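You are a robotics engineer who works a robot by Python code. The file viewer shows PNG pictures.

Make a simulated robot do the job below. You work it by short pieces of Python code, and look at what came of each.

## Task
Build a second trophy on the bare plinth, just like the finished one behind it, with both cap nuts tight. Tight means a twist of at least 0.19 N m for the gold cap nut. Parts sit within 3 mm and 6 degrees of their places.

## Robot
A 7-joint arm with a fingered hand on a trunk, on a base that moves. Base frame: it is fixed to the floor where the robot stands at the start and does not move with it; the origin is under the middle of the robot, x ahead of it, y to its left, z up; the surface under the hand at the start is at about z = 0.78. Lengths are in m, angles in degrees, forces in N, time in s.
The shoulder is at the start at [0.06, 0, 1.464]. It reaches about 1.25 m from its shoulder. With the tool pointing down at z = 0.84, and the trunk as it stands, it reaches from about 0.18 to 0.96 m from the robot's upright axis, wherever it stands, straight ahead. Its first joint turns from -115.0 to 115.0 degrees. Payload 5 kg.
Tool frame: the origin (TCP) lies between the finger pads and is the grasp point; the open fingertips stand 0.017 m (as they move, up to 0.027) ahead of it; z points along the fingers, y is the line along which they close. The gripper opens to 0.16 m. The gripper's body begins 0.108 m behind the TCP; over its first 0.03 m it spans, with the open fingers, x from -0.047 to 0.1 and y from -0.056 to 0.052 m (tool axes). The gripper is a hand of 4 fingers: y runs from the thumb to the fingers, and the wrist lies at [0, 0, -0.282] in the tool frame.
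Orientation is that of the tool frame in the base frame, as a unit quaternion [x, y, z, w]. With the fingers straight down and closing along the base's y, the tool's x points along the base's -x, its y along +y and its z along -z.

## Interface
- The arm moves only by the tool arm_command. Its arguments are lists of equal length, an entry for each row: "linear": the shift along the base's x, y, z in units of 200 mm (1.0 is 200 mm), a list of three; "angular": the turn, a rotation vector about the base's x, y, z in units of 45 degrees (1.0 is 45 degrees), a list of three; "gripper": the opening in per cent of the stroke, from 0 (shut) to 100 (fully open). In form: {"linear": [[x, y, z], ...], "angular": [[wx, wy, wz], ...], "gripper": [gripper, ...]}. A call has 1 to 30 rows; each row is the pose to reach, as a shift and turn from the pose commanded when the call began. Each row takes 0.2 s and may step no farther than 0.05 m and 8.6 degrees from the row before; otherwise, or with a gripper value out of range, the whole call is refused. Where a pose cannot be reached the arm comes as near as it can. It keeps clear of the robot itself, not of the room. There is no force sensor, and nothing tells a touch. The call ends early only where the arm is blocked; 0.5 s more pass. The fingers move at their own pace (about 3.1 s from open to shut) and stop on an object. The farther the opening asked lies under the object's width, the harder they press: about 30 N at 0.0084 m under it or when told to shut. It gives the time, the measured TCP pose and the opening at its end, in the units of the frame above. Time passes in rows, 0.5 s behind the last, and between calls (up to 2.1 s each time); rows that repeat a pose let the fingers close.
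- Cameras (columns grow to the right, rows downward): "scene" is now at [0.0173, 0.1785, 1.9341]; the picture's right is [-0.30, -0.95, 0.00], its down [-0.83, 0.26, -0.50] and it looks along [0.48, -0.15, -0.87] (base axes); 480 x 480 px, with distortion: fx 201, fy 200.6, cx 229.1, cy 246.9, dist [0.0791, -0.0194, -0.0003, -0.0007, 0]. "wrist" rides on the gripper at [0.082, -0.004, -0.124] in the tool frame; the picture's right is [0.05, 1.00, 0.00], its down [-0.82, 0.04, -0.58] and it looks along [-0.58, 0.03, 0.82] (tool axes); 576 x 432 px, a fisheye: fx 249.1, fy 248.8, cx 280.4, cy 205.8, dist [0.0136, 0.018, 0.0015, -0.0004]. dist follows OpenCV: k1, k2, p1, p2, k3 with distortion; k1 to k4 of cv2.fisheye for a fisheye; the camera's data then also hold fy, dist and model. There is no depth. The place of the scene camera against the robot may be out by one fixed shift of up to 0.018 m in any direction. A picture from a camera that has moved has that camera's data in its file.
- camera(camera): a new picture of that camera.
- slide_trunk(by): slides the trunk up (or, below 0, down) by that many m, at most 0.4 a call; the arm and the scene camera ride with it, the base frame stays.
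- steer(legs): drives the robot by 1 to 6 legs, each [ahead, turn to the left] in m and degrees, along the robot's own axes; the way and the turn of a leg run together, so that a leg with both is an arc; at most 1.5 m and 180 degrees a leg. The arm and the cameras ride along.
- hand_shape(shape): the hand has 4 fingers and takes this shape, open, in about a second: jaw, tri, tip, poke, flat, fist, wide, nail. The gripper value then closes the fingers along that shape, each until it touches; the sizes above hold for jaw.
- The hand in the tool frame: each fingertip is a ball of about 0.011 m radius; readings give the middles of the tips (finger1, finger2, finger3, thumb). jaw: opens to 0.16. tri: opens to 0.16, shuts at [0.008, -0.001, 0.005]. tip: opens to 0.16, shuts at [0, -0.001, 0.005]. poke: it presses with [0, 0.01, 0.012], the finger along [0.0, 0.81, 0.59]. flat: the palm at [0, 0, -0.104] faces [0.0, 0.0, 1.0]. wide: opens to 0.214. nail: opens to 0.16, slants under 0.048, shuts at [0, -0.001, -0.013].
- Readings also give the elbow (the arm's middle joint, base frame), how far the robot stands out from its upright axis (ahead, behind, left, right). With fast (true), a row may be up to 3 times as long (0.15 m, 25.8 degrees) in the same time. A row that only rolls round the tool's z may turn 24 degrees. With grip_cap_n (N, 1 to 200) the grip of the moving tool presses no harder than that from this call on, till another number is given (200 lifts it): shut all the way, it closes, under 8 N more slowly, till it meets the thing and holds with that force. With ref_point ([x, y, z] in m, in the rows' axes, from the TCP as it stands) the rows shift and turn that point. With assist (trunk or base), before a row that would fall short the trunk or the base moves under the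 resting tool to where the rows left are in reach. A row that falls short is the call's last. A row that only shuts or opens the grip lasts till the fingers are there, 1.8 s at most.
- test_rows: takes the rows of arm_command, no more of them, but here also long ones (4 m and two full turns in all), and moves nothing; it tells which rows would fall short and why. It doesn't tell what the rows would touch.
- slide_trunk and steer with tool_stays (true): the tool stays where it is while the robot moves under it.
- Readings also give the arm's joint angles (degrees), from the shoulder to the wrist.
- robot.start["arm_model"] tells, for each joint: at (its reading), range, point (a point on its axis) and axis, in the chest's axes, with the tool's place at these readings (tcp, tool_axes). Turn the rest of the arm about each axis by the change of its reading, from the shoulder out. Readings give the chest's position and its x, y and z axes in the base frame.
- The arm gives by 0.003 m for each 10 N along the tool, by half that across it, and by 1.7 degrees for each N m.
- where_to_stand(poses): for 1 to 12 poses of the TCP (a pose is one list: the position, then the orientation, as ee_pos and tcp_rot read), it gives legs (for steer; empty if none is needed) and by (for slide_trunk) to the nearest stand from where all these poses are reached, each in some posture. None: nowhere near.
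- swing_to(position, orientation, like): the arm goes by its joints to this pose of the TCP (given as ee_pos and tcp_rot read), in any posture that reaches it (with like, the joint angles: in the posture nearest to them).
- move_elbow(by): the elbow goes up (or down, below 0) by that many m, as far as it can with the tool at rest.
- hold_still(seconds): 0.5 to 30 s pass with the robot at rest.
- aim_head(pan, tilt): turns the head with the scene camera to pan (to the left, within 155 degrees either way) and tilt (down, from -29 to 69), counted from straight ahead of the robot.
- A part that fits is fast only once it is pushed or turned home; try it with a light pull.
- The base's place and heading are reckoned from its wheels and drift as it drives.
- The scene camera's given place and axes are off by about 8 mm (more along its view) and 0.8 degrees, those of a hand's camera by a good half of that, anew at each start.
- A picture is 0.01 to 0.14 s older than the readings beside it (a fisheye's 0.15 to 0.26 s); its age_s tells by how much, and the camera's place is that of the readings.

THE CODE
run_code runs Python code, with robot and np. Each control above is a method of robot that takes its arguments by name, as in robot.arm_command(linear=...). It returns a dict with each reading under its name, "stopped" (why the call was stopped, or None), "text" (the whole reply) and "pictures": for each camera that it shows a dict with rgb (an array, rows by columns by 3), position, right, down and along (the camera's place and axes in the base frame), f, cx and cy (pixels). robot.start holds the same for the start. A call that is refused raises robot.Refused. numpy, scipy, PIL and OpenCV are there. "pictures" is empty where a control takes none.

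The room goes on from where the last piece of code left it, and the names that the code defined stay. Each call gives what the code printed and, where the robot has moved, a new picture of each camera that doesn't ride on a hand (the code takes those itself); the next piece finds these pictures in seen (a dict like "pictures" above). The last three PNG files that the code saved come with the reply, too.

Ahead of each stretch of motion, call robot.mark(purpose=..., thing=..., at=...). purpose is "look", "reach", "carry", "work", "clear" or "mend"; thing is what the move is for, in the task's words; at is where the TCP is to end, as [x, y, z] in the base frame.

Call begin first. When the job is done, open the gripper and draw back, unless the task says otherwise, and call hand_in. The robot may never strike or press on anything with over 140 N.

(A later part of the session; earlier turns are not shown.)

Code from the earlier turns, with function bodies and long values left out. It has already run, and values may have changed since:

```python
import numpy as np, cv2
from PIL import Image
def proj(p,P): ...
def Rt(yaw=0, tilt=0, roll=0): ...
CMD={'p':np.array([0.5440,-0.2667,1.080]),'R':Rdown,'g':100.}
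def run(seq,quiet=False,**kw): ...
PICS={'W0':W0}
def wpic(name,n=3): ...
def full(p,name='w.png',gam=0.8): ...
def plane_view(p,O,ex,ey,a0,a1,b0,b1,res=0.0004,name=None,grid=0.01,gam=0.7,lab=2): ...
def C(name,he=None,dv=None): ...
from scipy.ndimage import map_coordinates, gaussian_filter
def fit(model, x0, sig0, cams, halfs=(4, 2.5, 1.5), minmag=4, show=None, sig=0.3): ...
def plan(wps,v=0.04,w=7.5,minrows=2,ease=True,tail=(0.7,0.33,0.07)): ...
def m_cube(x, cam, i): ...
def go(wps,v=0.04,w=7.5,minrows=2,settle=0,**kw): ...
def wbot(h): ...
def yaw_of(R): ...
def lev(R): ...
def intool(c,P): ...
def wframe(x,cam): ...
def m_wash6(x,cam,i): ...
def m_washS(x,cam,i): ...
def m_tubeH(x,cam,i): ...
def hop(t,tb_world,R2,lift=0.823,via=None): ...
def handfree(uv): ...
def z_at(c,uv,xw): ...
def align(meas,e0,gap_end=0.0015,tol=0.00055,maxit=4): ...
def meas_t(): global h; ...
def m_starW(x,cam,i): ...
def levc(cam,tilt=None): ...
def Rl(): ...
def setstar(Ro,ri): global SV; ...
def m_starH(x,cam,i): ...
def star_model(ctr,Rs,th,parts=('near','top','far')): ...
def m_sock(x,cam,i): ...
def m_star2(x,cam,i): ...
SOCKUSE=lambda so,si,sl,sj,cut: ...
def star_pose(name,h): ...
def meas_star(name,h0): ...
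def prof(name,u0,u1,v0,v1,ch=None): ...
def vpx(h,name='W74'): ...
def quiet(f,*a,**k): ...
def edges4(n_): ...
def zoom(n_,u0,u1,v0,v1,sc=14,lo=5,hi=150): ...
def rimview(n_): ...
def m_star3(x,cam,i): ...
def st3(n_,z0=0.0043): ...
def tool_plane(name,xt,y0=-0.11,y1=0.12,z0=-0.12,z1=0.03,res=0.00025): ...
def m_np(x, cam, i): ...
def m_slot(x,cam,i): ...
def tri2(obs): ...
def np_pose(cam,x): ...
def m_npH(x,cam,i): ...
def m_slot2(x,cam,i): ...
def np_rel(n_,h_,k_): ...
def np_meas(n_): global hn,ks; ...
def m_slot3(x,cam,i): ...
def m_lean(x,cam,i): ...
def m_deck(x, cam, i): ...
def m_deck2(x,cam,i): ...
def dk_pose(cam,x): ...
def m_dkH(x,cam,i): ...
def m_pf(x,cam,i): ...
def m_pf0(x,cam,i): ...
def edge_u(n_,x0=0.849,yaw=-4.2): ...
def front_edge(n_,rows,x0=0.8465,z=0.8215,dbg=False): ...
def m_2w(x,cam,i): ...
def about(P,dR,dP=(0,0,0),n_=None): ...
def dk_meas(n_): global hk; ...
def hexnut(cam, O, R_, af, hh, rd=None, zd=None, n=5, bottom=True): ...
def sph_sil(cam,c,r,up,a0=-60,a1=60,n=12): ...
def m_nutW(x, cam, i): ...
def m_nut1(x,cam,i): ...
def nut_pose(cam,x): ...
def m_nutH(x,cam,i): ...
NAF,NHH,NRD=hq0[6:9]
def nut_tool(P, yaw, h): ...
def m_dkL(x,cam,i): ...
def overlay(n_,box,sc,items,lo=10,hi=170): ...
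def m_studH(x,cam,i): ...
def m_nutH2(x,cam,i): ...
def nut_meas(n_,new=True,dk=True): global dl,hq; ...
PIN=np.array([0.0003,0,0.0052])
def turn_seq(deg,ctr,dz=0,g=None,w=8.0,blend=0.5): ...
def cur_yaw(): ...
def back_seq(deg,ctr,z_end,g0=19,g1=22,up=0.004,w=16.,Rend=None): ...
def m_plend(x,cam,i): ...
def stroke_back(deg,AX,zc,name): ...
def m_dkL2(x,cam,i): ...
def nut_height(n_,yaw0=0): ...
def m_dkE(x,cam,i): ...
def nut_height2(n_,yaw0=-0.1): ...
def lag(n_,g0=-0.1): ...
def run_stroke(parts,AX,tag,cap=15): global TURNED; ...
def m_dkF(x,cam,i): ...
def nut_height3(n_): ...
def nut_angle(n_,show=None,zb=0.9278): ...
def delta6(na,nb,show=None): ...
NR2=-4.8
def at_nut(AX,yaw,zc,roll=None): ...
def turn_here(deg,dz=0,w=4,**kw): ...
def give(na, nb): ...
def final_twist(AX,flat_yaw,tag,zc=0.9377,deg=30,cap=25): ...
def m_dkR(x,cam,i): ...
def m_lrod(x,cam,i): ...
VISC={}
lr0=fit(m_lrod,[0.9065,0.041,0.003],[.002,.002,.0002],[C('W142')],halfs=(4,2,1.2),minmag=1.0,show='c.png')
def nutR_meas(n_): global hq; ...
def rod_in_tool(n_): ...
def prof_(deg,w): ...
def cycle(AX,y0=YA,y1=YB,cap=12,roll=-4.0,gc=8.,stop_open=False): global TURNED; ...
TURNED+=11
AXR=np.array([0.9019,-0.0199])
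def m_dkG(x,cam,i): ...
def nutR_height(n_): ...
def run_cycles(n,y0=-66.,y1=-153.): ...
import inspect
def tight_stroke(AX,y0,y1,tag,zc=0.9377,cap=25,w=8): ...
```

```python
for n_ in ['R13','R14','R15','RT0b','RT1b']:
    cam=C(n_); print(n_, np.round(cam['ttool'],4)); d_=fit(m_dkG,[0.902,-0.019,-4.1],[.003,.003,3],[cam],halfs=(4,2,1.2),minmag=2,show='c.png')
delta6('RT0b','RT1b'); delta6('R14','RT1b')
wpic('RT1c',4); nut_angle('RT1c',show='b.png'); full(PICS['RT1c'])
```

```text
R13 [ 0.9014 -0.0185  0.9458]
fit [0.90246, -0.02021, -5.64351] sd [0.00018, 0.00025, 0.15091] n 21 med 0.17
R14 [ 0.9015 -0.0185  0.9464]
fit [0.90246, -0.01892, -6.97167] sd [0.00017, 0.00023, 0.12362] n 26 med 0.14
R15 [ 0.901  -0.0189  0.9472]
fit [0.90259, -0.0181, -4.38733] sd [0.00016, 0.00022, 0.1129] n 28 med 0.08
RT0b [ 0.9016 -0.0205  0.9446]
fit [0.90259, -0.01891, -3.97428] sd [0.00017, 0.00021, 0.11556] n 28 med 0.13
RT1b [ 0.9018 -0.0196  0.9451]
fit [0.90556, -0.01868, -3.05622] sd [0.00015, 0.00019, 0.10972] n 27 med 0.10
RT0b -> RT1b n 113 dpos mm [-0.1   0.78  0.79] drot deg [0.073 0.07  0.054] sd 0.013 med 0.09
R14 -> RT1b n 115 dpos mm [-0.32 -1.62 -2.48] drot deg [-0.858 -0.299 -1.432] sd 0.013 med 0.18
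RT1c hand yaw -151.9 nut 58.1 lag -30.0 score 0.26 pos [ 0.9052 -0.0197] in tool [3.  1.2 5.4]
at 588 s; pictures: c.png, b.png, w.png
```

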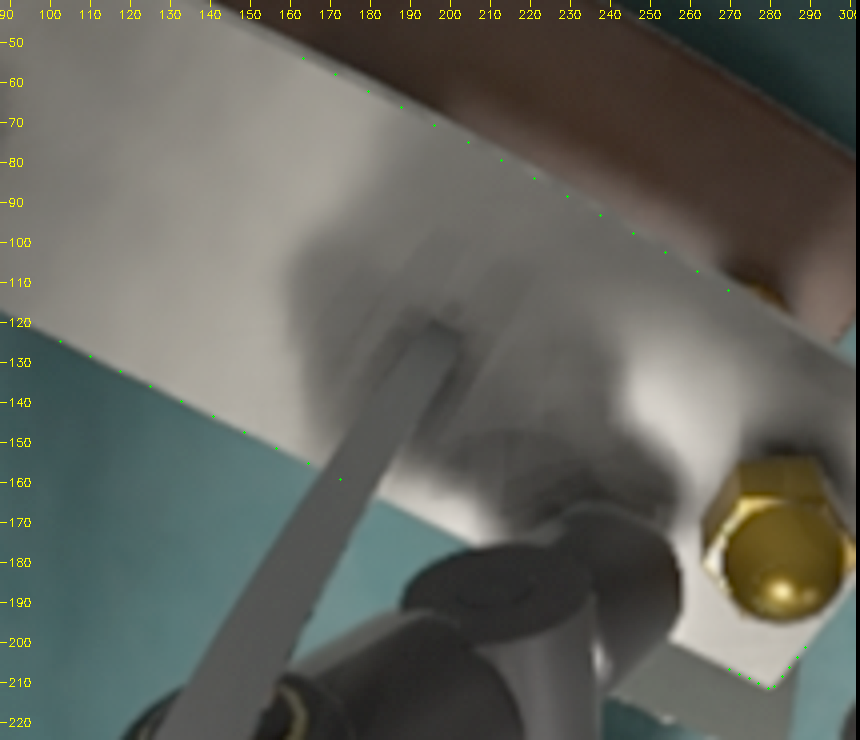

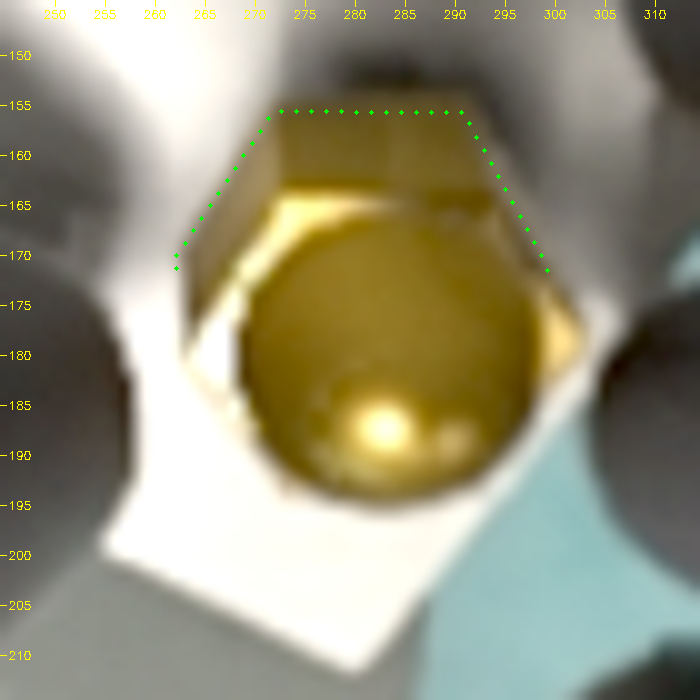

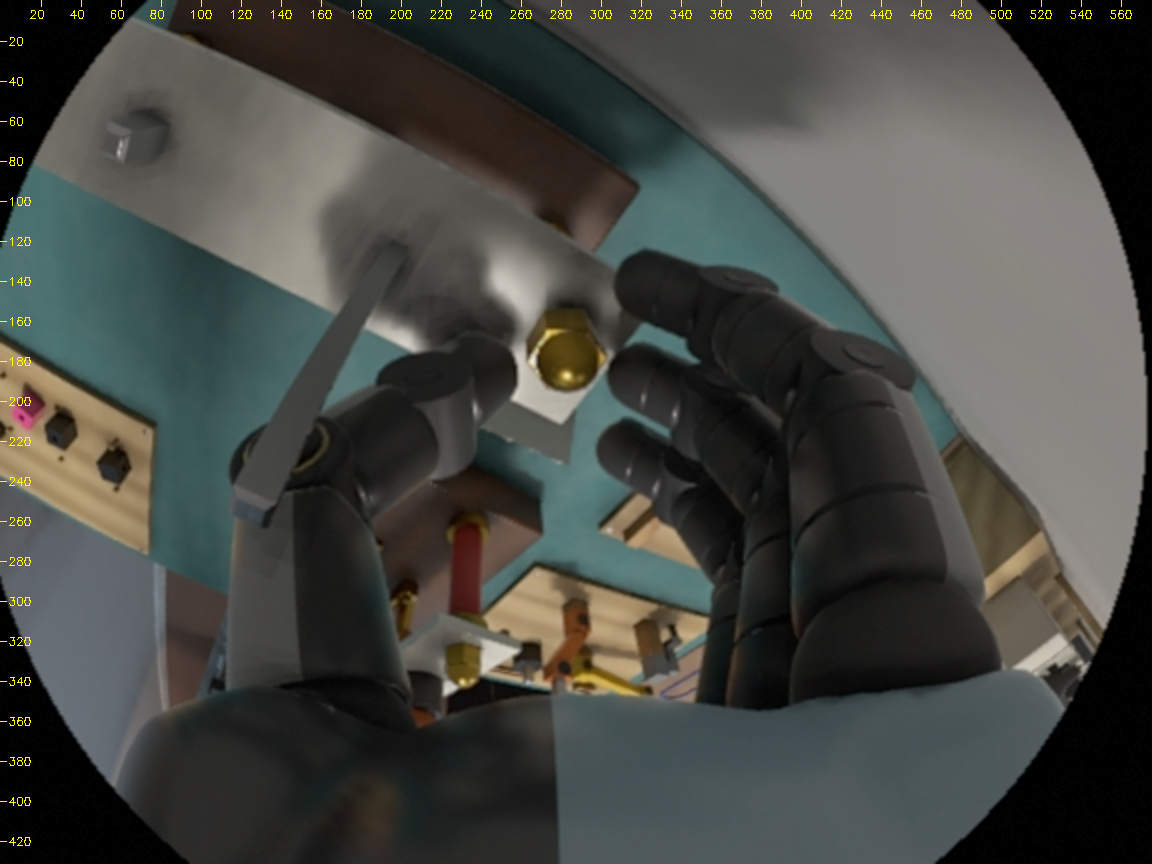

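```python
AXR=np.array([0.9052,-0.0194])
def tight_stroke(AX,y0,y1,tag,zc=0.9377,cap=25,w=8,oy=0.0018):
    pc,Rc=CMD['p'].copy(),CMD['R']; ys=(cur_yaw()+200)%360-200
    seq=[(pc,Rc,19.)]*(2 if CMD['g']<18 else 0)
    c0=(pc+Rc.apply([0,-0.0005,0.0053])); z0=c0[2]
    for s in prof_(y0-ys,12):
        p_,R_=at_nut(c0[:2]+(AX-c0[:2])*min(1,2*s),ys+(y0-ys)*s,z0+(zc-z0)*s); seq.append((p_,R_,20. if s<0.8 else 18.))
    off=lambda R_:-R_.apply([0,oy,0])*[1,1,0]
    seq+=[(p_,R_,17.)]+[(p_+off(R_)*k,R_,6.) for k in (0.3,0.7,1,1)]
    dn=np.array([0,0,-0.003]); seq+=[(p_+off(R_)+dn*0.6,R_,6.),(p_+off(R_)+dn,R_,6.)]
    n=int(np.ceil((y0-y1)/w))
    for a in np.linspace(y0,y1,n+1)[1:]:
        p_,R_=at_nut(AX,a,zc); seq.append((p_+off(R_)+dn,R_,6.))
    r=run(seq,fast=True,grip_cap_n=cap); wpic(tag+'a',1); nut_angle(tag+'a'); print(r['fingertips'])
    run([(p_,CMD['R'],19.)]*3); wpic(tag+'b',4); a=nut_angle(tag+'b'); delta6(tag+'a',tag+'b')
    fit(m_dkG,[AX[0],AX[1],-3.3],[.003,.003,3],[C(tag+'b')],halfs=(4,2,1.2),minmag=2)
    Image.fromarray(np.hstack([zoom(n_,235,325,135,225,8,5,160) for n_ in (tag+'a',tag+'b')])).save('a.png'); return a
a=tight_stroke(AXR,-117,-143,'RT2')
```

```text
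t 592.1 pos [0.9036, -0.0169, 0.9448] err mm [-0.6  1.1  4.8] rot err [0.38 0.18 0.49] open 0.01 stopped None q [-3.1, 75.0, -6.0, 63.9, 3.6, 38.6, 51.5]
RT2a hand yaw -142.5 nut 53.9 lag -16.4 score 0.21 pos [ 0.9061 -0.0203] in tool [0.8 4.3 4.6]
[[0.0304, 0.0102, 0.0038], [-0.0002, 0.0207, 0.0068], [-0.0298, 0.0088, 0.0039], [-0.0001, -0.014, 0.0023]]
t 593.2 pos [0.9058, -0.0193, 0.9446] err mm [0.6 0.1 1.6] rot err [0.28 0.14 0.34] open 0.0298 stopped None q [-3.0, 75.1, -6.1, 63.4, 3.6, 38.9, 51.5]
RT2b hand yaw -142.8 nut 50.5 lag -13.2 score 0.26 pos [ 0.9065 -0.02  ] in tool [1.  0.6 4.4]
RT2a -> RT2b n 76 dpos mm [ 2.05 -2.51  1.79] drot deg [-0.014  0.083 -0.73 ] sd 0.033 med 0.13
fit [0.90643, -0.01862, -3.26273] sd [0.00017, 0.0002, 0.12431] n 34 med 0.20
at 593 s; pictures: scene, a.png
```

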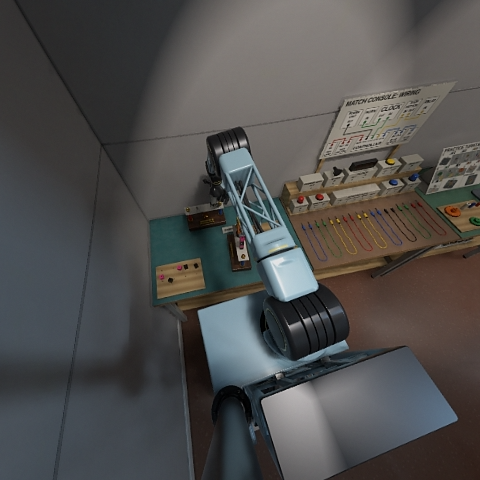

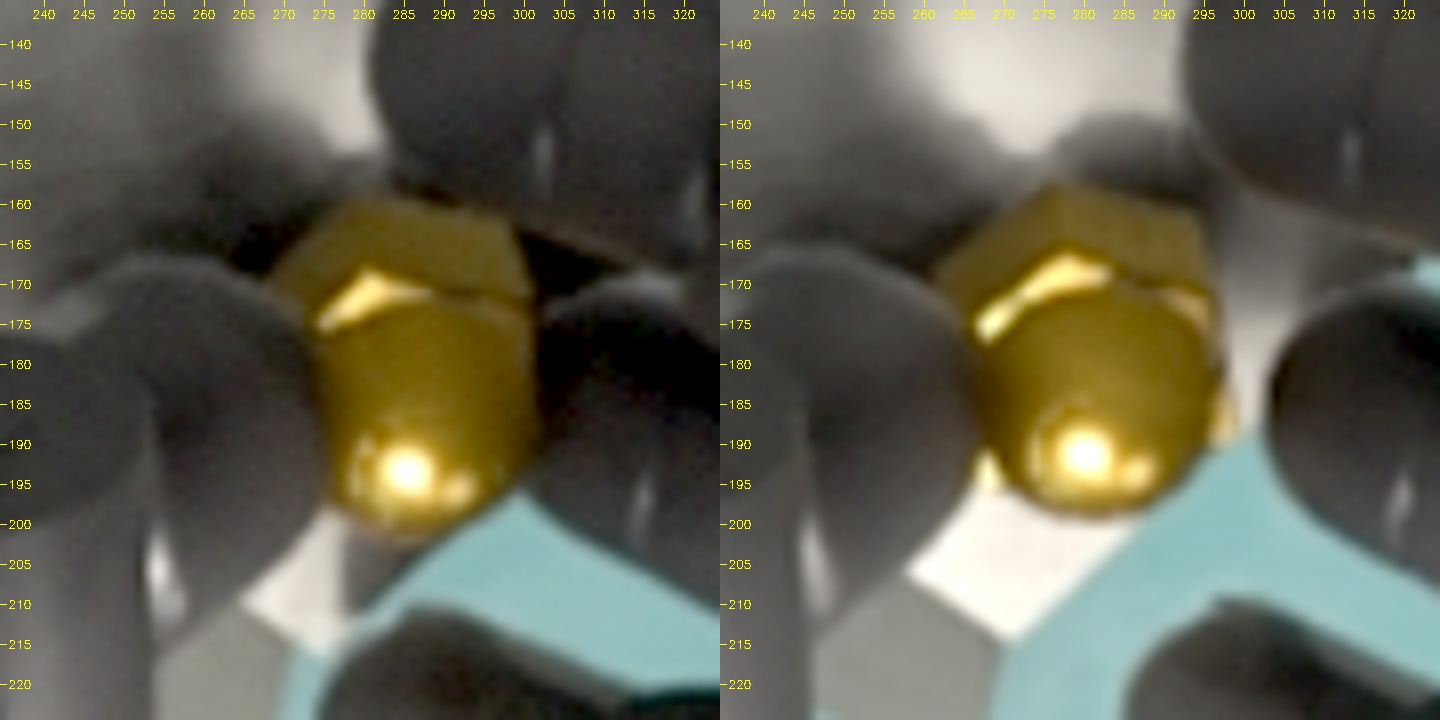

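```python
AXR=np.array([0.9063,-0.0194])
a=tight_stroke(AXR,-124,-150,'RT3',cap=30,oy=0.0025,zc=0.939)
```

```text
t 596.8 pos [0.9065, -0.017, 0.9443] err mm [1.4 0.3 3. ] rot err [-0.11 -0.28  0.17] open 0.0139 stopped None q [-4.6, 75.5, -8.4, 63.0, 6.1, 39.3, 57.9]
RT3a hand yaw -149.8 nut 47.5 lag -17.2 score 0.23 pos [ 0.9064 -0.0199] in tool [-1.1  2.7  4.8]
[[0.0296, 0.0129, 0.005], [0.0002, 0.0197, 0.0073], [-0.0305, 0.0126, 0.0053], [0.0, -0.015, 0.0022]]
t 597.9 pos [0.9076, -0.0195, 0.9461] err mm [ 1.3 -0.1  1.8] rot err [-0.14 -0.17  0.16] open 0.0288 stopped None q [-4.5, 75.4, -8.5, 62.9, 6.0, 39.5, 57.8]
RT3b hand yaw -149.9 nut 44.1 lag -14.0 score 0.26 pos [ 0.9062 -0.0205] in tool [-0.8  0.1  5.4]
RT3a -> RT3b n 106 dpos mm [ 1.17 -1.78  1.22] drot deg [-0.051  0.148  0.006] sd 0.011 med 0.11
fit [0.90556, -0.01919, -3.1185] sd [0.00016, 0.0002, 0.11842] n 28 med 0.15
at 598 s; pictures: scene, a.png
```

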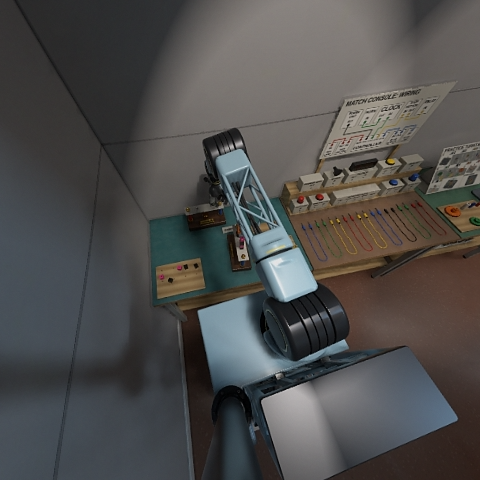

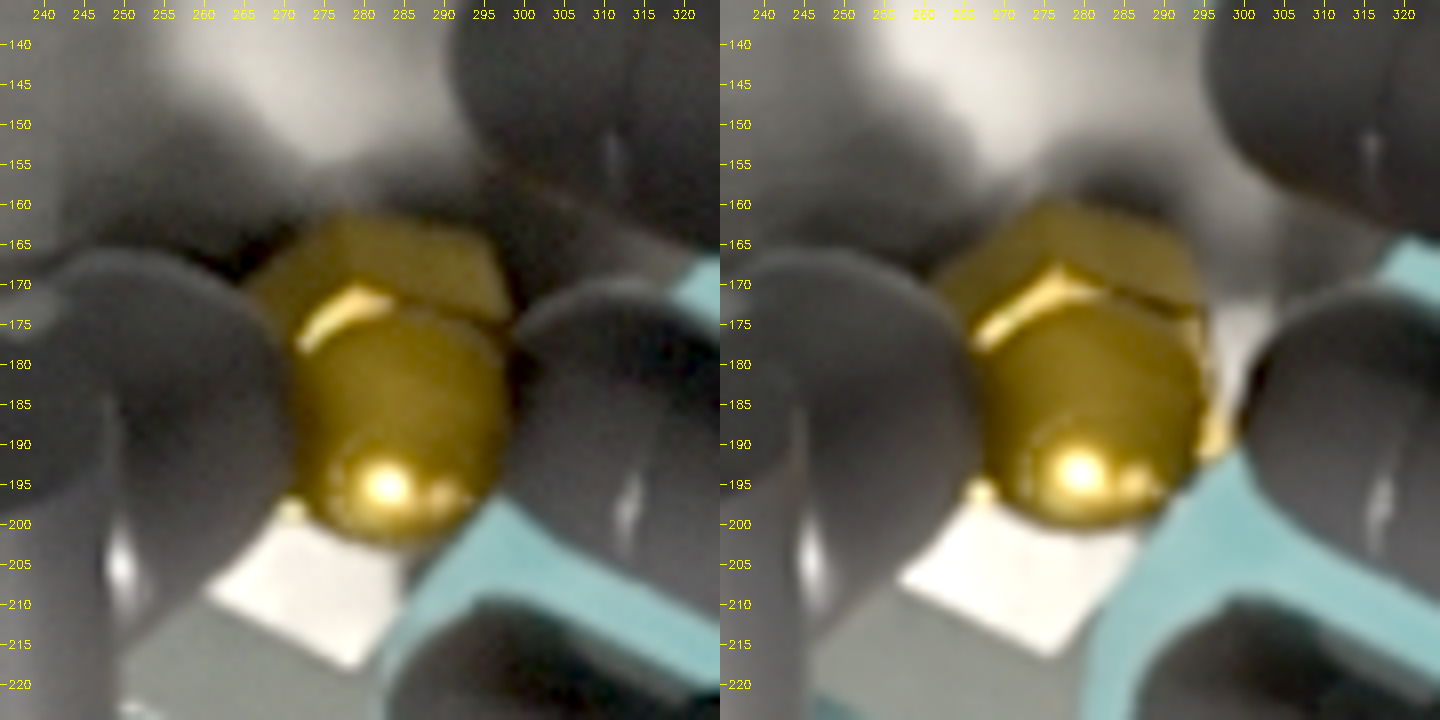

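```python
AXR=np.array([0.9059,-0.0196])
a=tight_stroke(AXR,-126,-152,'RT4',cap=30,oy=0.0022,zc=0.9385)
```

```text
t 601.4 pos [0.9045, -0.0167, 0.9476] err mm [-0.4  1.   6.8] rot err [-0.08  0.13  0.26] open 0.0152 stopped None q [-5.0, 75.5, -9.2, 62.7, 7.0, 40.3, 59.3]
RT4a hand yaw -151.7 nut 36.2 lag -7.9 score 0.25 pos [ 0.905 -0.021] in tool [-1.1  3.3  7.4]
[[0.0302, 0.0067, 0.0033], [0.0007, 0.0208, 0.006], [-0.0296, 0.009, 0.004], [-0.0008, -0.0163, 0.0011]]
t 602.5 pos [0.9064, -0.0204, 0.9447] err mm [ 0.5 -0.8  0.9] rot err [-0.21  0.2   0.14] open 0.0317 stopped None q [-4.9, 75.7, -9.4, 62.4, 7.0, 40.4, 59.4]
RT4b hand yaw -151.9 nut 42.3 lag -14.1 score 0.26 pos [ 0.9064 -0.0201] in tool [ 0.6 -0.5  5.1]
RT4a -> RT4b n 113 dpos mm [ 2.01 -3.68 -1.41] drot deg [-0.403  0.165 -1.081] sd 0.013 med 0.22
fit [0.90625, -0.01895, -3.03704] sd [0.00019, 0.00024, 0.1288] n 23 med 0.16
at 603 s; pictures: scene, a.png
```

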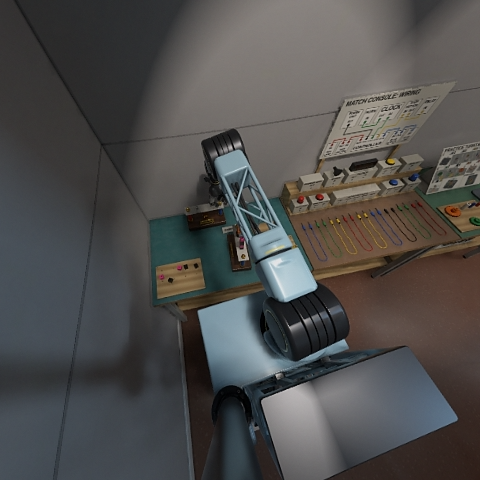

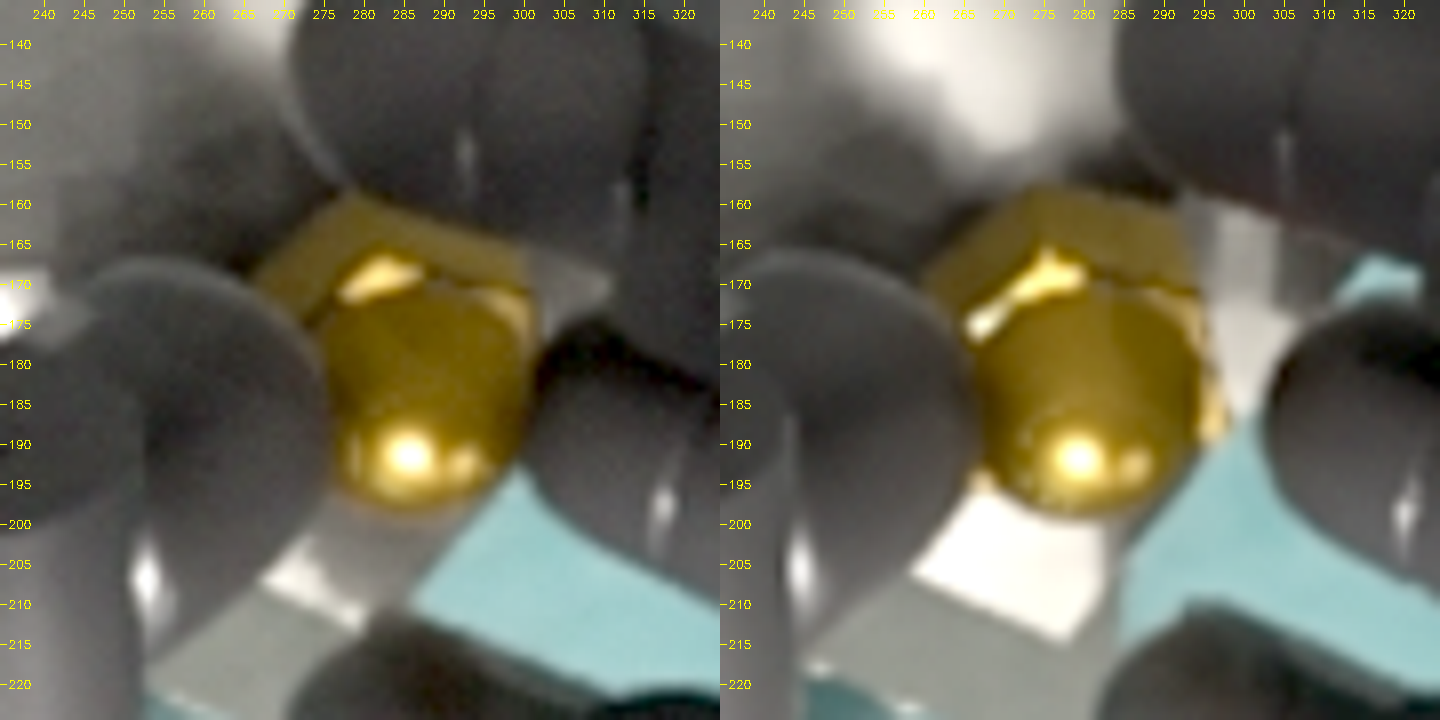

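```python
full(PICS['W108'],'a.png'); full(PICS['W140'],'b.png')
for n_ in ('W108','W140'): print(n_, np.round(C(n_)['ttool'],3), PICS[n_]['r']['shape'], PICS[n_]['r']['fingertips'])
for n_,p in PICS.items():
    if isinstance(p,dict) and 'r' in p and p['r'].get('shape')=='tip': print(n_,p['r']['opening'],p['r']['fingertips'])
VISC.pop('lr',None); x=fit(m_lrod,[0.909,0.041,0.003],[.003,.003,.0001],[C('RT4b')],show='c.png')
```

```text
W108 [0.483 0.367 0.875] jaw [[0.0297, 0.0274, 0.0062], [-0.0003, 0.0293, 0.0062], [-0.0304, 0.0284, 0.0056], [0.0003, -0.0295, 0.0046]]
W140 [0.479 0.315 0.866] jaw [[0.0308, 0.0283, 0.0059], [0.0001, 0.0282, 0.0057], [-0.0306, 0.0282, 0.0063], [-0.0002, -0.0299, 0.0039]]
W4 0.0412 [[0.0295, 0.1235, -0.013], [0.0002, 0.0319, 0.0057], [-0.0299, 0.1253, -0.0156], [-0.0005, -0.0343, 0.0034]]
W5 0.0413 [[0.0295, 0.1235, -0.013], [0.0002, 0.0319, 0.0057], [-0.0299, 0.1253, -0.0156], [0.0005, -0.0335, 0.0036]]
W6 0.0039 [[0.0295, 0.1253, -0.0156], [-0.0009, 0.0111, 0.0059], [-0.0313, 0.1244, -0.0148], [0.0005, -0.0154, 0.0043]]
W12 0.0433 [[0.0306, 0.1246, -0.0144], [0.0004, 0.0314, 0.0056], [-0.0303, 0.121, -0.0108], [-0.0006, -0.0349, 0.0045]]
W13 0.0431 [[0.0301, 0.1212, -0.0121], [0.0, 0.0302, 0.0062], [-0.0305, 0.1219, -0.013], [-0.0001, -0.033, 0.0042]]
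W14 0.0334 [[0.0303, 0.1093, -0.0029], [-0.0001, 0.0236, 0.0056], [-0.0298, 0.106, -0.002], [0.0004, -0.0292, 0.0031]]
W15 0.0204 [[0.0304, 0.1141, -0.0066], [0.0004, 0.0188, 0.0062], [-0.0297, 0.1157, -0.0077], [-0.0007, -0.0218, 0.0044]]
W16 0.0042 [[0.0295, 0.1056, -0.0006], [-0.0007, 0.0136, 0.0071], [-0.0307, 0.1056, -0.0009], [0.0005, -0.0162, 0.0043]]
W17 0.0417 [[0.0302, 0.1245, -0.0153], [0.0001, 0.0307, 0.0055], [-0.0301, 0.1237, -0.0153], [-0.0001, -0.0327, 0.0048]]
W18 0.0265 [[0.03, 0.1084, -0.0023], [-0.0005, 0.0198, 0.0054], [-0.0291, 0.1068, -0.0022], [-0.0002, -0.0197, -0.0008]]
W19 0.0271 [[0.0299, 0.1243, -0.0152], [0.0, 0.0245, 0.0069], [-0.0308, 0.125, -0.0145], [-0.0001, -0.0268, 0.0039]]
fit [0.90863, 0.0406, 0.00299] sd [0.0018, 0.00028, 8e-05] n 25 med 0.17
at 603 s; pictures: a.png, b.png, c.png
```

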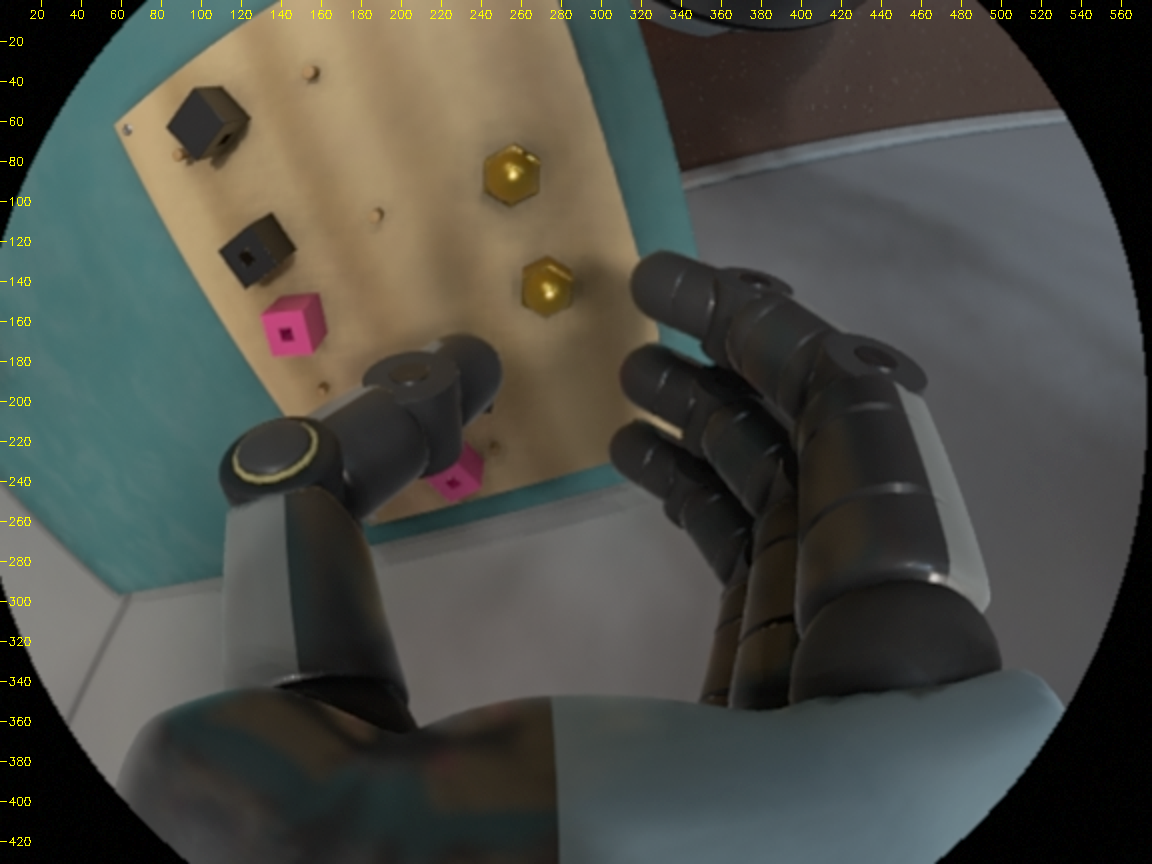

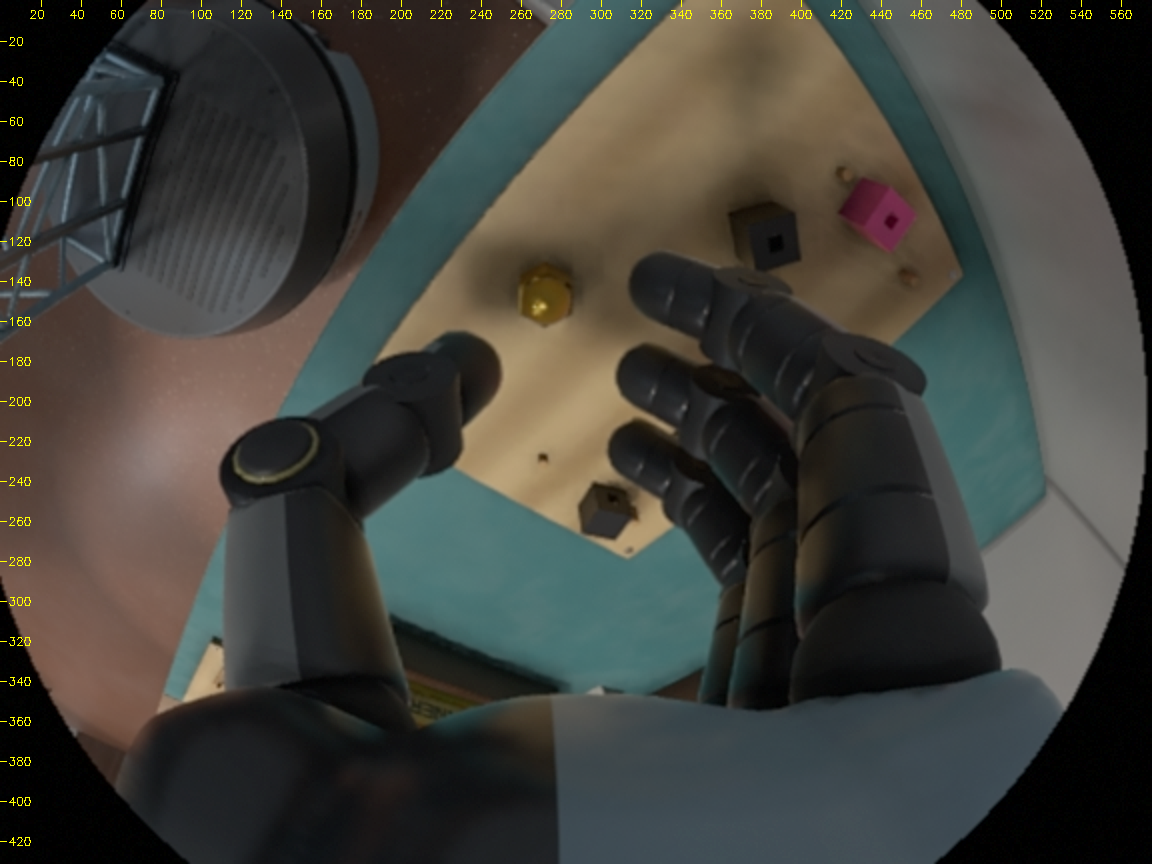

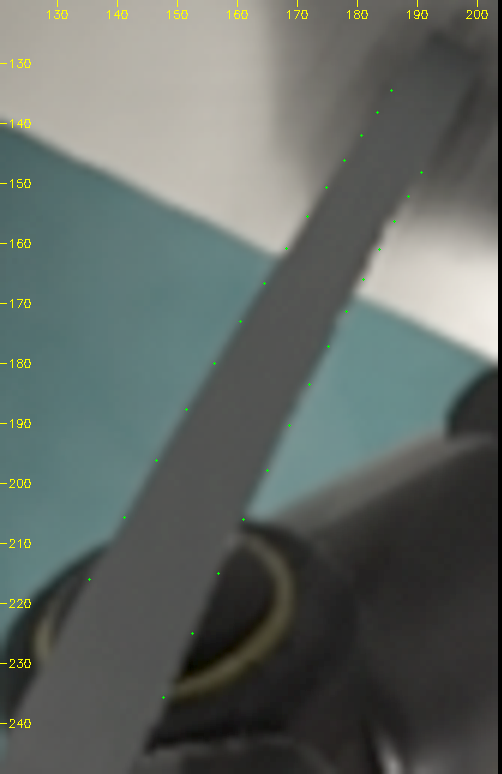

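```python
ZC=0.8139; HC=0.01115
def cube_fit(n_,xy,show=None,yaws=np.arange(0,90,10),z=ZC,sxy=0.003):
    cam=C(n_); best=[]
    img=np.stack([gaussian_filter(cam['rgb'][...,i].astype(float),0.6) for i in range(3)],-1)
    def score(x):
        m=m_cube([x[0],x[1],z,x[2],HC,0.00335],cam,0)[:4]; P=np.vstack([a for a,b in m]); c=np.array([x[0],x[1],z]); Nn=[]
        T=np.vstack([b for a,b in m]); N=np.cross(T,[0,0,1.])
        a=proj(cam,P+N*0.0009); b=proj(cam,P-N*0.0009); f=lambda q:np.stack([map_coordinates(img[...,i],[q[:,1],q[:,0]],order=1) for i in range(3)],-1)
        return np.sqrt(np.linalg.norm(f(a)-f(b),axis=1)).mean()
    for yw in yaws:
        for dx in np.arange(-3,3.1,1)*sxy/3:
            for dy in np.arange(-3,3.1,1)*sxy/3: best.append((score([xy[0]+dx,xy[1]+dy,yw]),xy[0]+dx,xy[1]+dy,yw))
    s,x0,y0,yw=max(best)
    return fit(m_cube,[x0,y0,z,yw,HC,0.00335],[.002,.002,1e-4,8,1e-4,1e-4],[cam],halfs=(2,1.5,1.2),minmag=2,show=show)
CUB={}
CUB['bk3']=cube_fit('W140',(0.535,0.394),'a.png'); CUB['pk2']=cube_fit('W140',(0.568,0.442),'b.png'); CUB['bk2']=cube_fit('W108',(0.593,0.293)); CUB['pk1']=cube_fit('W108',(0.597,0.331))
plane_view(C('W108'),(0,0,ZC),(0,-1,0),(1,0,0),-0.37,-0.2,0.52,0.64,res=0.0002,name='c.png');
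```

```text
fit [0.53425, 0.39283, 0.81389, 56.96533, 0.01107, 0.00334] sd [0.00015, 0.00013, 0.0001, 1.05656, 7e-05, 9e-05] n 43 med 0.23
fit [0.57083, 0.44014, 0.8139, 9.10812, 0.01119, 0.0033] sd [0.00016, 0.00016, 0.0001, 1.17782, 8e-05, 9e-05] n 39 med 0.09
fit [0.5927, 0.29125, 0.81389, 3.42715, 0.01103, 0.0033] sd [0.00018, 0.00012, 0.0001, 1.10291, 7e-05, 9e-05] n 43 med 0.20
fit [0.59821, 0.33025, 0.8139, 67.34924, 0.01111, 0.00333] sd [0.00014, 0.00013, 0.0001, 1.10415, 7e-05, 9e-05] n 44 med 0.12
at 603 s; pictures: a.png, b.png, c.png
```

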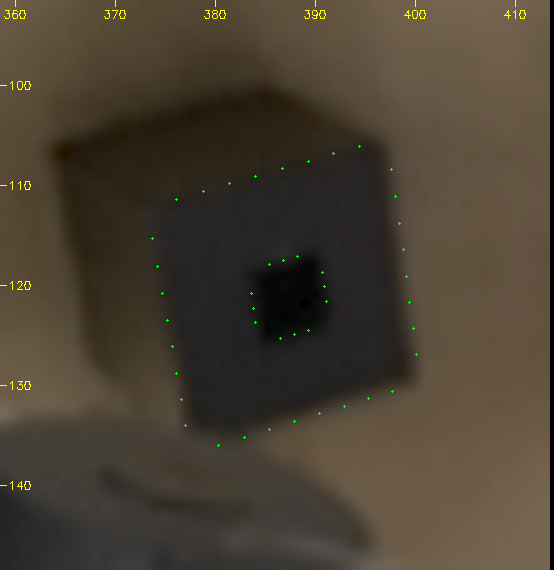

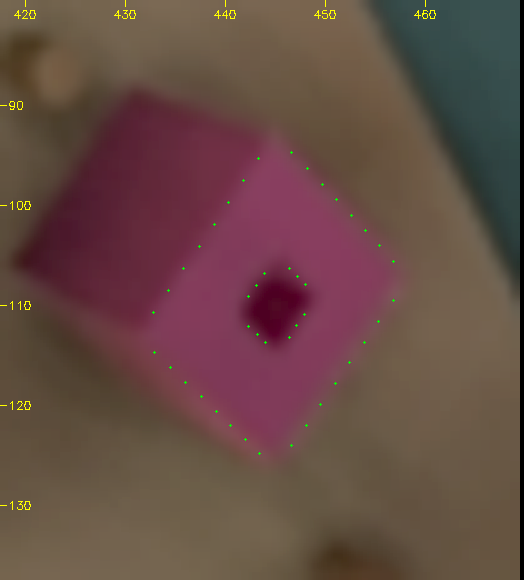

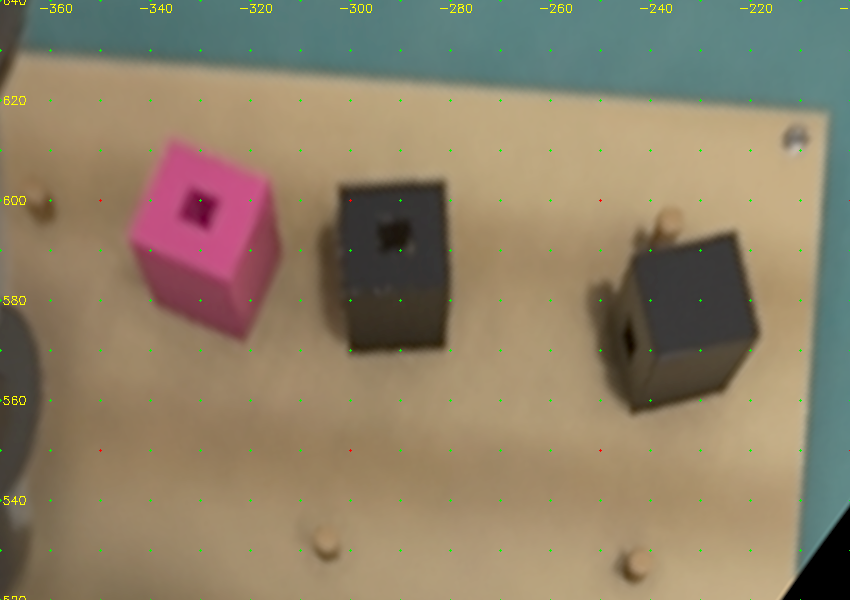

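```python
PC=np.array([0,-0.0005,0.0053])
def at_pt(P,yaw,tilt=0,roll=-4.0):
    R_=Rt(yaw,tilt,roll); return np.array(P,float)-R_.apply(PC),R_
ZG=0.7915+0.0135
robot.mark(purpose='clear',thing='gold cap nut (right)',at=[0.895,-0.02,1.07])
go([(CMD['p']+[0,-0.001,0.03],None,20),((0.897,-0.02,1.06),Rt(-148,0,-4),22)],v=0.04,quiet=True) if False else None
c=CUB['bk3']; p1,R1=at_pt([c[0],c[1],ZG+0.04],57)
seq=plan([(CMD['p']+[0,-0.001,0.035],CMD['R'],20),((0.895,-0.018,1.065),Rt(-148,0,-4),22),((0.83,0.08,1.09),Rt(-100,0,-4),22),((0.68,0.25,1.0),Rt(-20,0,-4),23),((0.56,0.37,0.90),Rt(45,0,-4),24),(p1,R1,24)],v=0.045,w=8.2)
print(len(seq)); run(seq[:5],quiet=True) if False else None
for s in seq[::3]: print(np.round(s[0],3), round(np.degrees(np.arctan2(*s[1].apply([0,1,0])[[1,0]]))-90))
```

```text
31
[ 0.906 -0.021  0.968] -152
[ 0.889 -0.014  1.071] -142
[0.858 0.035 1.087] -118
[0.821 0.092 1.089] -94
[0.779 0.143 1.071] -71
[0.732 0.194 1.039] -47
[0.686 0.244 1.004] -23
[0.642 0.289 0.975] 1
[0.6   0.332 0.942] 24
[0.553 0.376 0.89 ] 48
[0.534 0.393 0.85 ] 57
at 603 s; pictures: none, as the robot has not moved
```

```python
robot.mark(purpose='clear',thing='gold cap nut (right)',at=[0.895,-0.018,1.065])
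go([(CMD['p']+[0,-0.001,0.03],CMD['R'],20),((0.895,-0.018,1.065),Rt(-148,0,-4),22)],v=0.035,settle=1)
wpic('X0',3); full(PICS['X0'],'a.png')
robot.mark(purpose='reach',thing='black cube',at=[float(c[0]),float(c[1]),ZG+0.005])
go([((0.83,0.08,1.09),Rt(-100,0,-4),22),((0.68,0.25,1.0),Rt(-20,0,-4),23),((0.56,0.37,0.90),Rt(45,0,-4),24),(p1,R1,24)],v=0.045,w=8.2,settle=1)
wpic('X1',3); full(PICS['X1'],'b.png'); x=cube_fit('X1',c[:2],'c.png',yaws=[50,57,64])
```

```text
t 604.1 pos [0.8943, -0.0183, 1.0655] err mm [-0.7 -0.3  0.5] rot err [-0.11 -0.2  -0.06] open 0.0343 stopped None q [-4.3, 63.5, -7.7, 71.4, 4.7, 43.3, 55.6]
t 610.6 pos [0.5356, 0.3931, 0.8502] err mm [ 1.5  0.2 -0.1] rot err [-0.1   0.26 -0.12] open 0.0375 stopped None q [-18.0, 75.4, 24.7, 96.9, -61.4, 23.4, -62.1]
fit [0.53471, 0.393, 0.81389, 56.65626, 0.01104, 0.00329] sd [0.0001, 0.00012, 0.0001, 0.85514, 6e-05, 9e-05] n 43 med 0.15
at 611 s; pictures: scene, a.png, b.png, c.png
```

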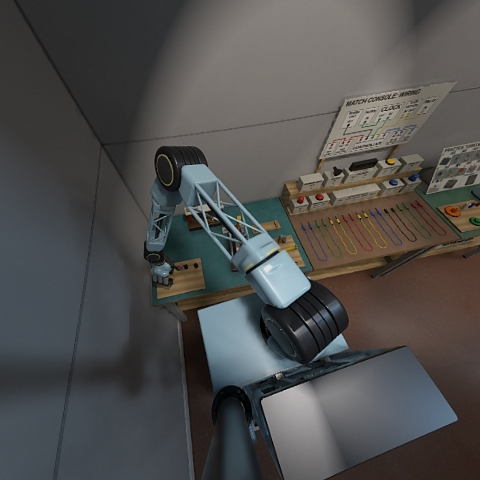

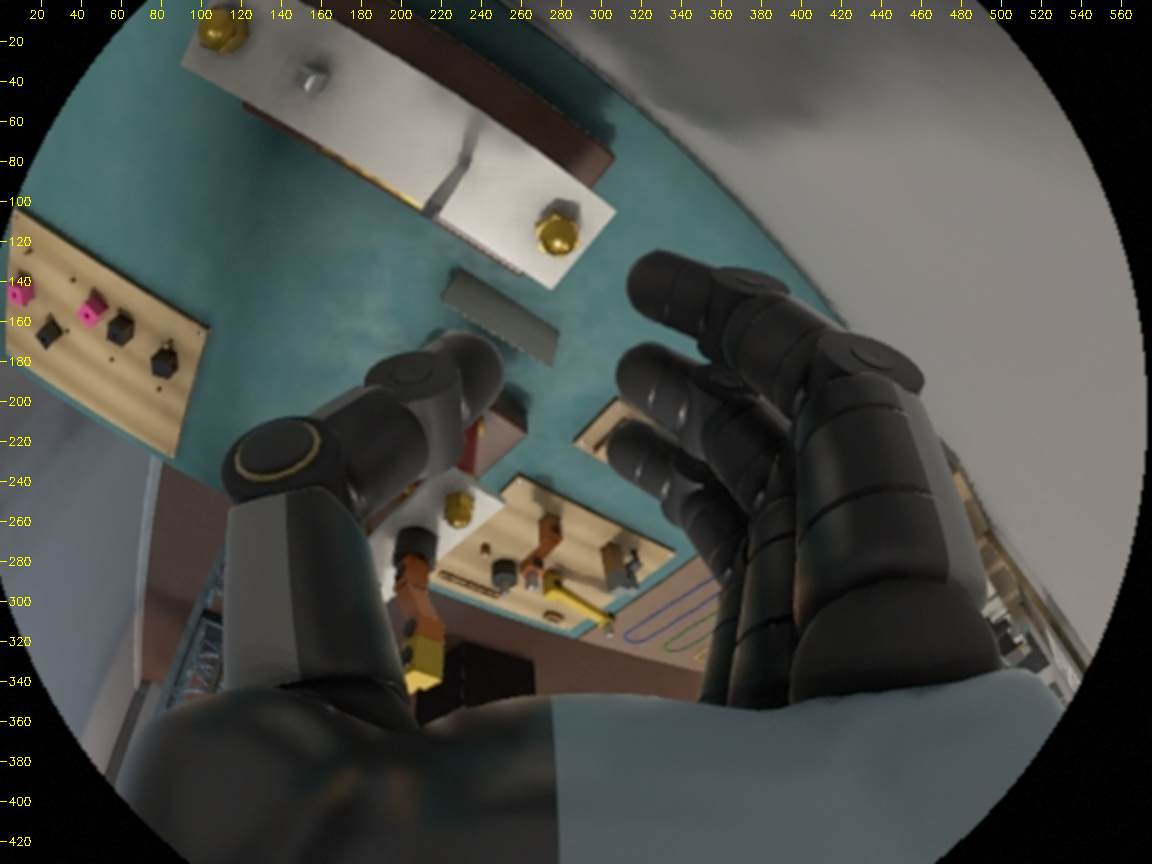

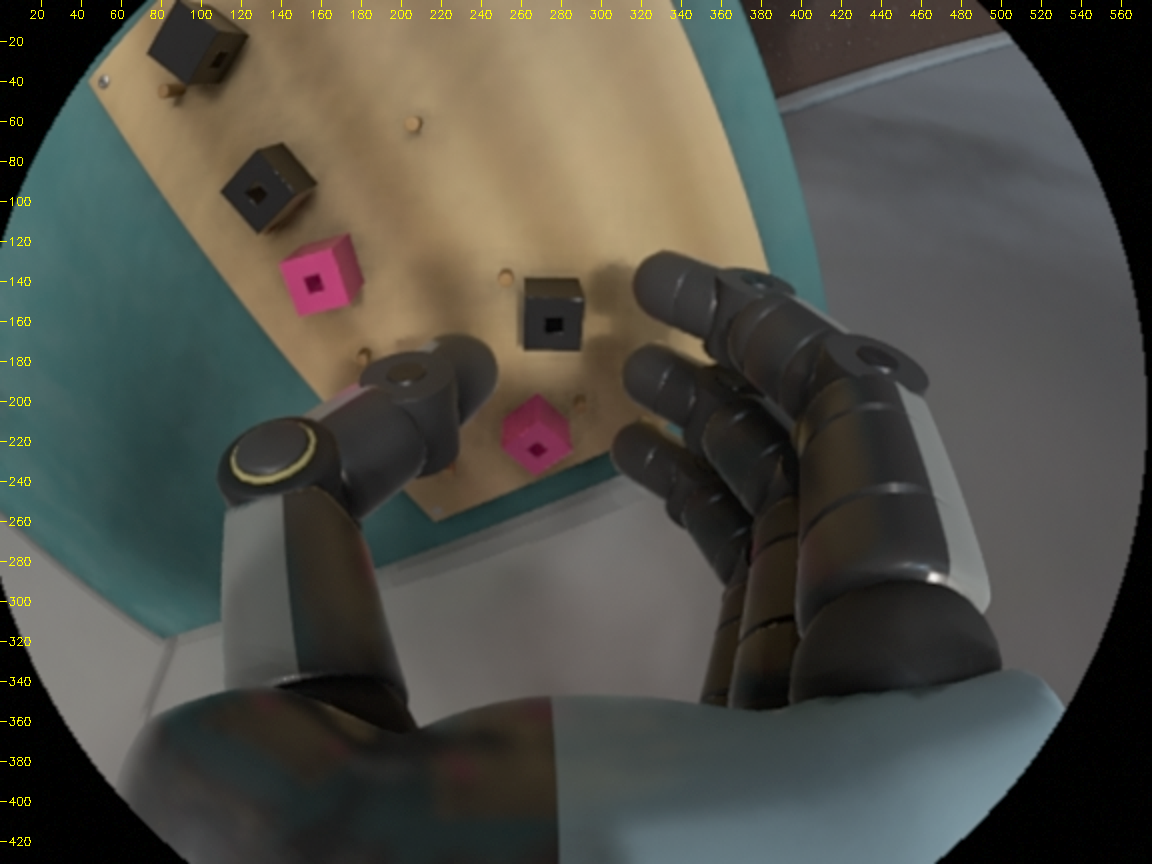

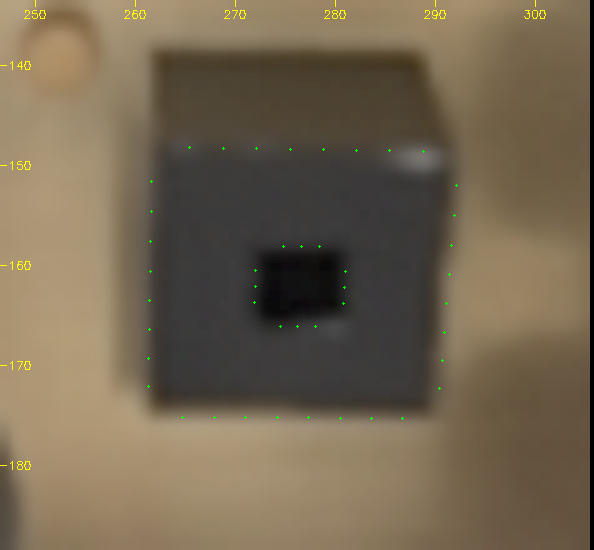

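```python
def pick_cube(x,yaw,tag,cap=8,dz=0.0):
    p_,R_=at_pt([x[0],x[1],ZG+dz],yaw)
    seq=plan([(p_,R_,20)],v=0.015)+[(p_,R_,9.)]*3
    r=run(seq,grip_cap_n=cap); print(r['fingertips']); wpic(tag,3)
pick_cube(x,56.7,'X2')
Image.fromarray(zoom('X2',220,340,120,230,8,5,160)).save('a.png')
xg=cube_fit('X2',x[:2],'c.png',yaws=[50,57,64])
```

```text
t 613.0 pos [0.534, 0.3926, 0.8113] err mm [-0.6 -0.5  1. ] rot err [-0.1   0.26  0.18] open 0.0174 stopped None q [-19.0, 79.2, 23.4, 93.7, -62.6, 22.2, -61.5]
[[0.0302, 0.015, 0.0049], [0.0, 0.0206, 0.0063], [-0.0301, 0.0186, 0.0051], [0.0002, -0.0198, 0.0031]]
fit [0.53319, 0.39486, 0.8139, 60.45596, 0.01114, 0.00332] sd [0.00012, 0.00013, 0.0001, 1.15894, 8e-05, 7e-05] n 41 med 0.32
at 613 s; pictures: scene, a.png, c.png
```

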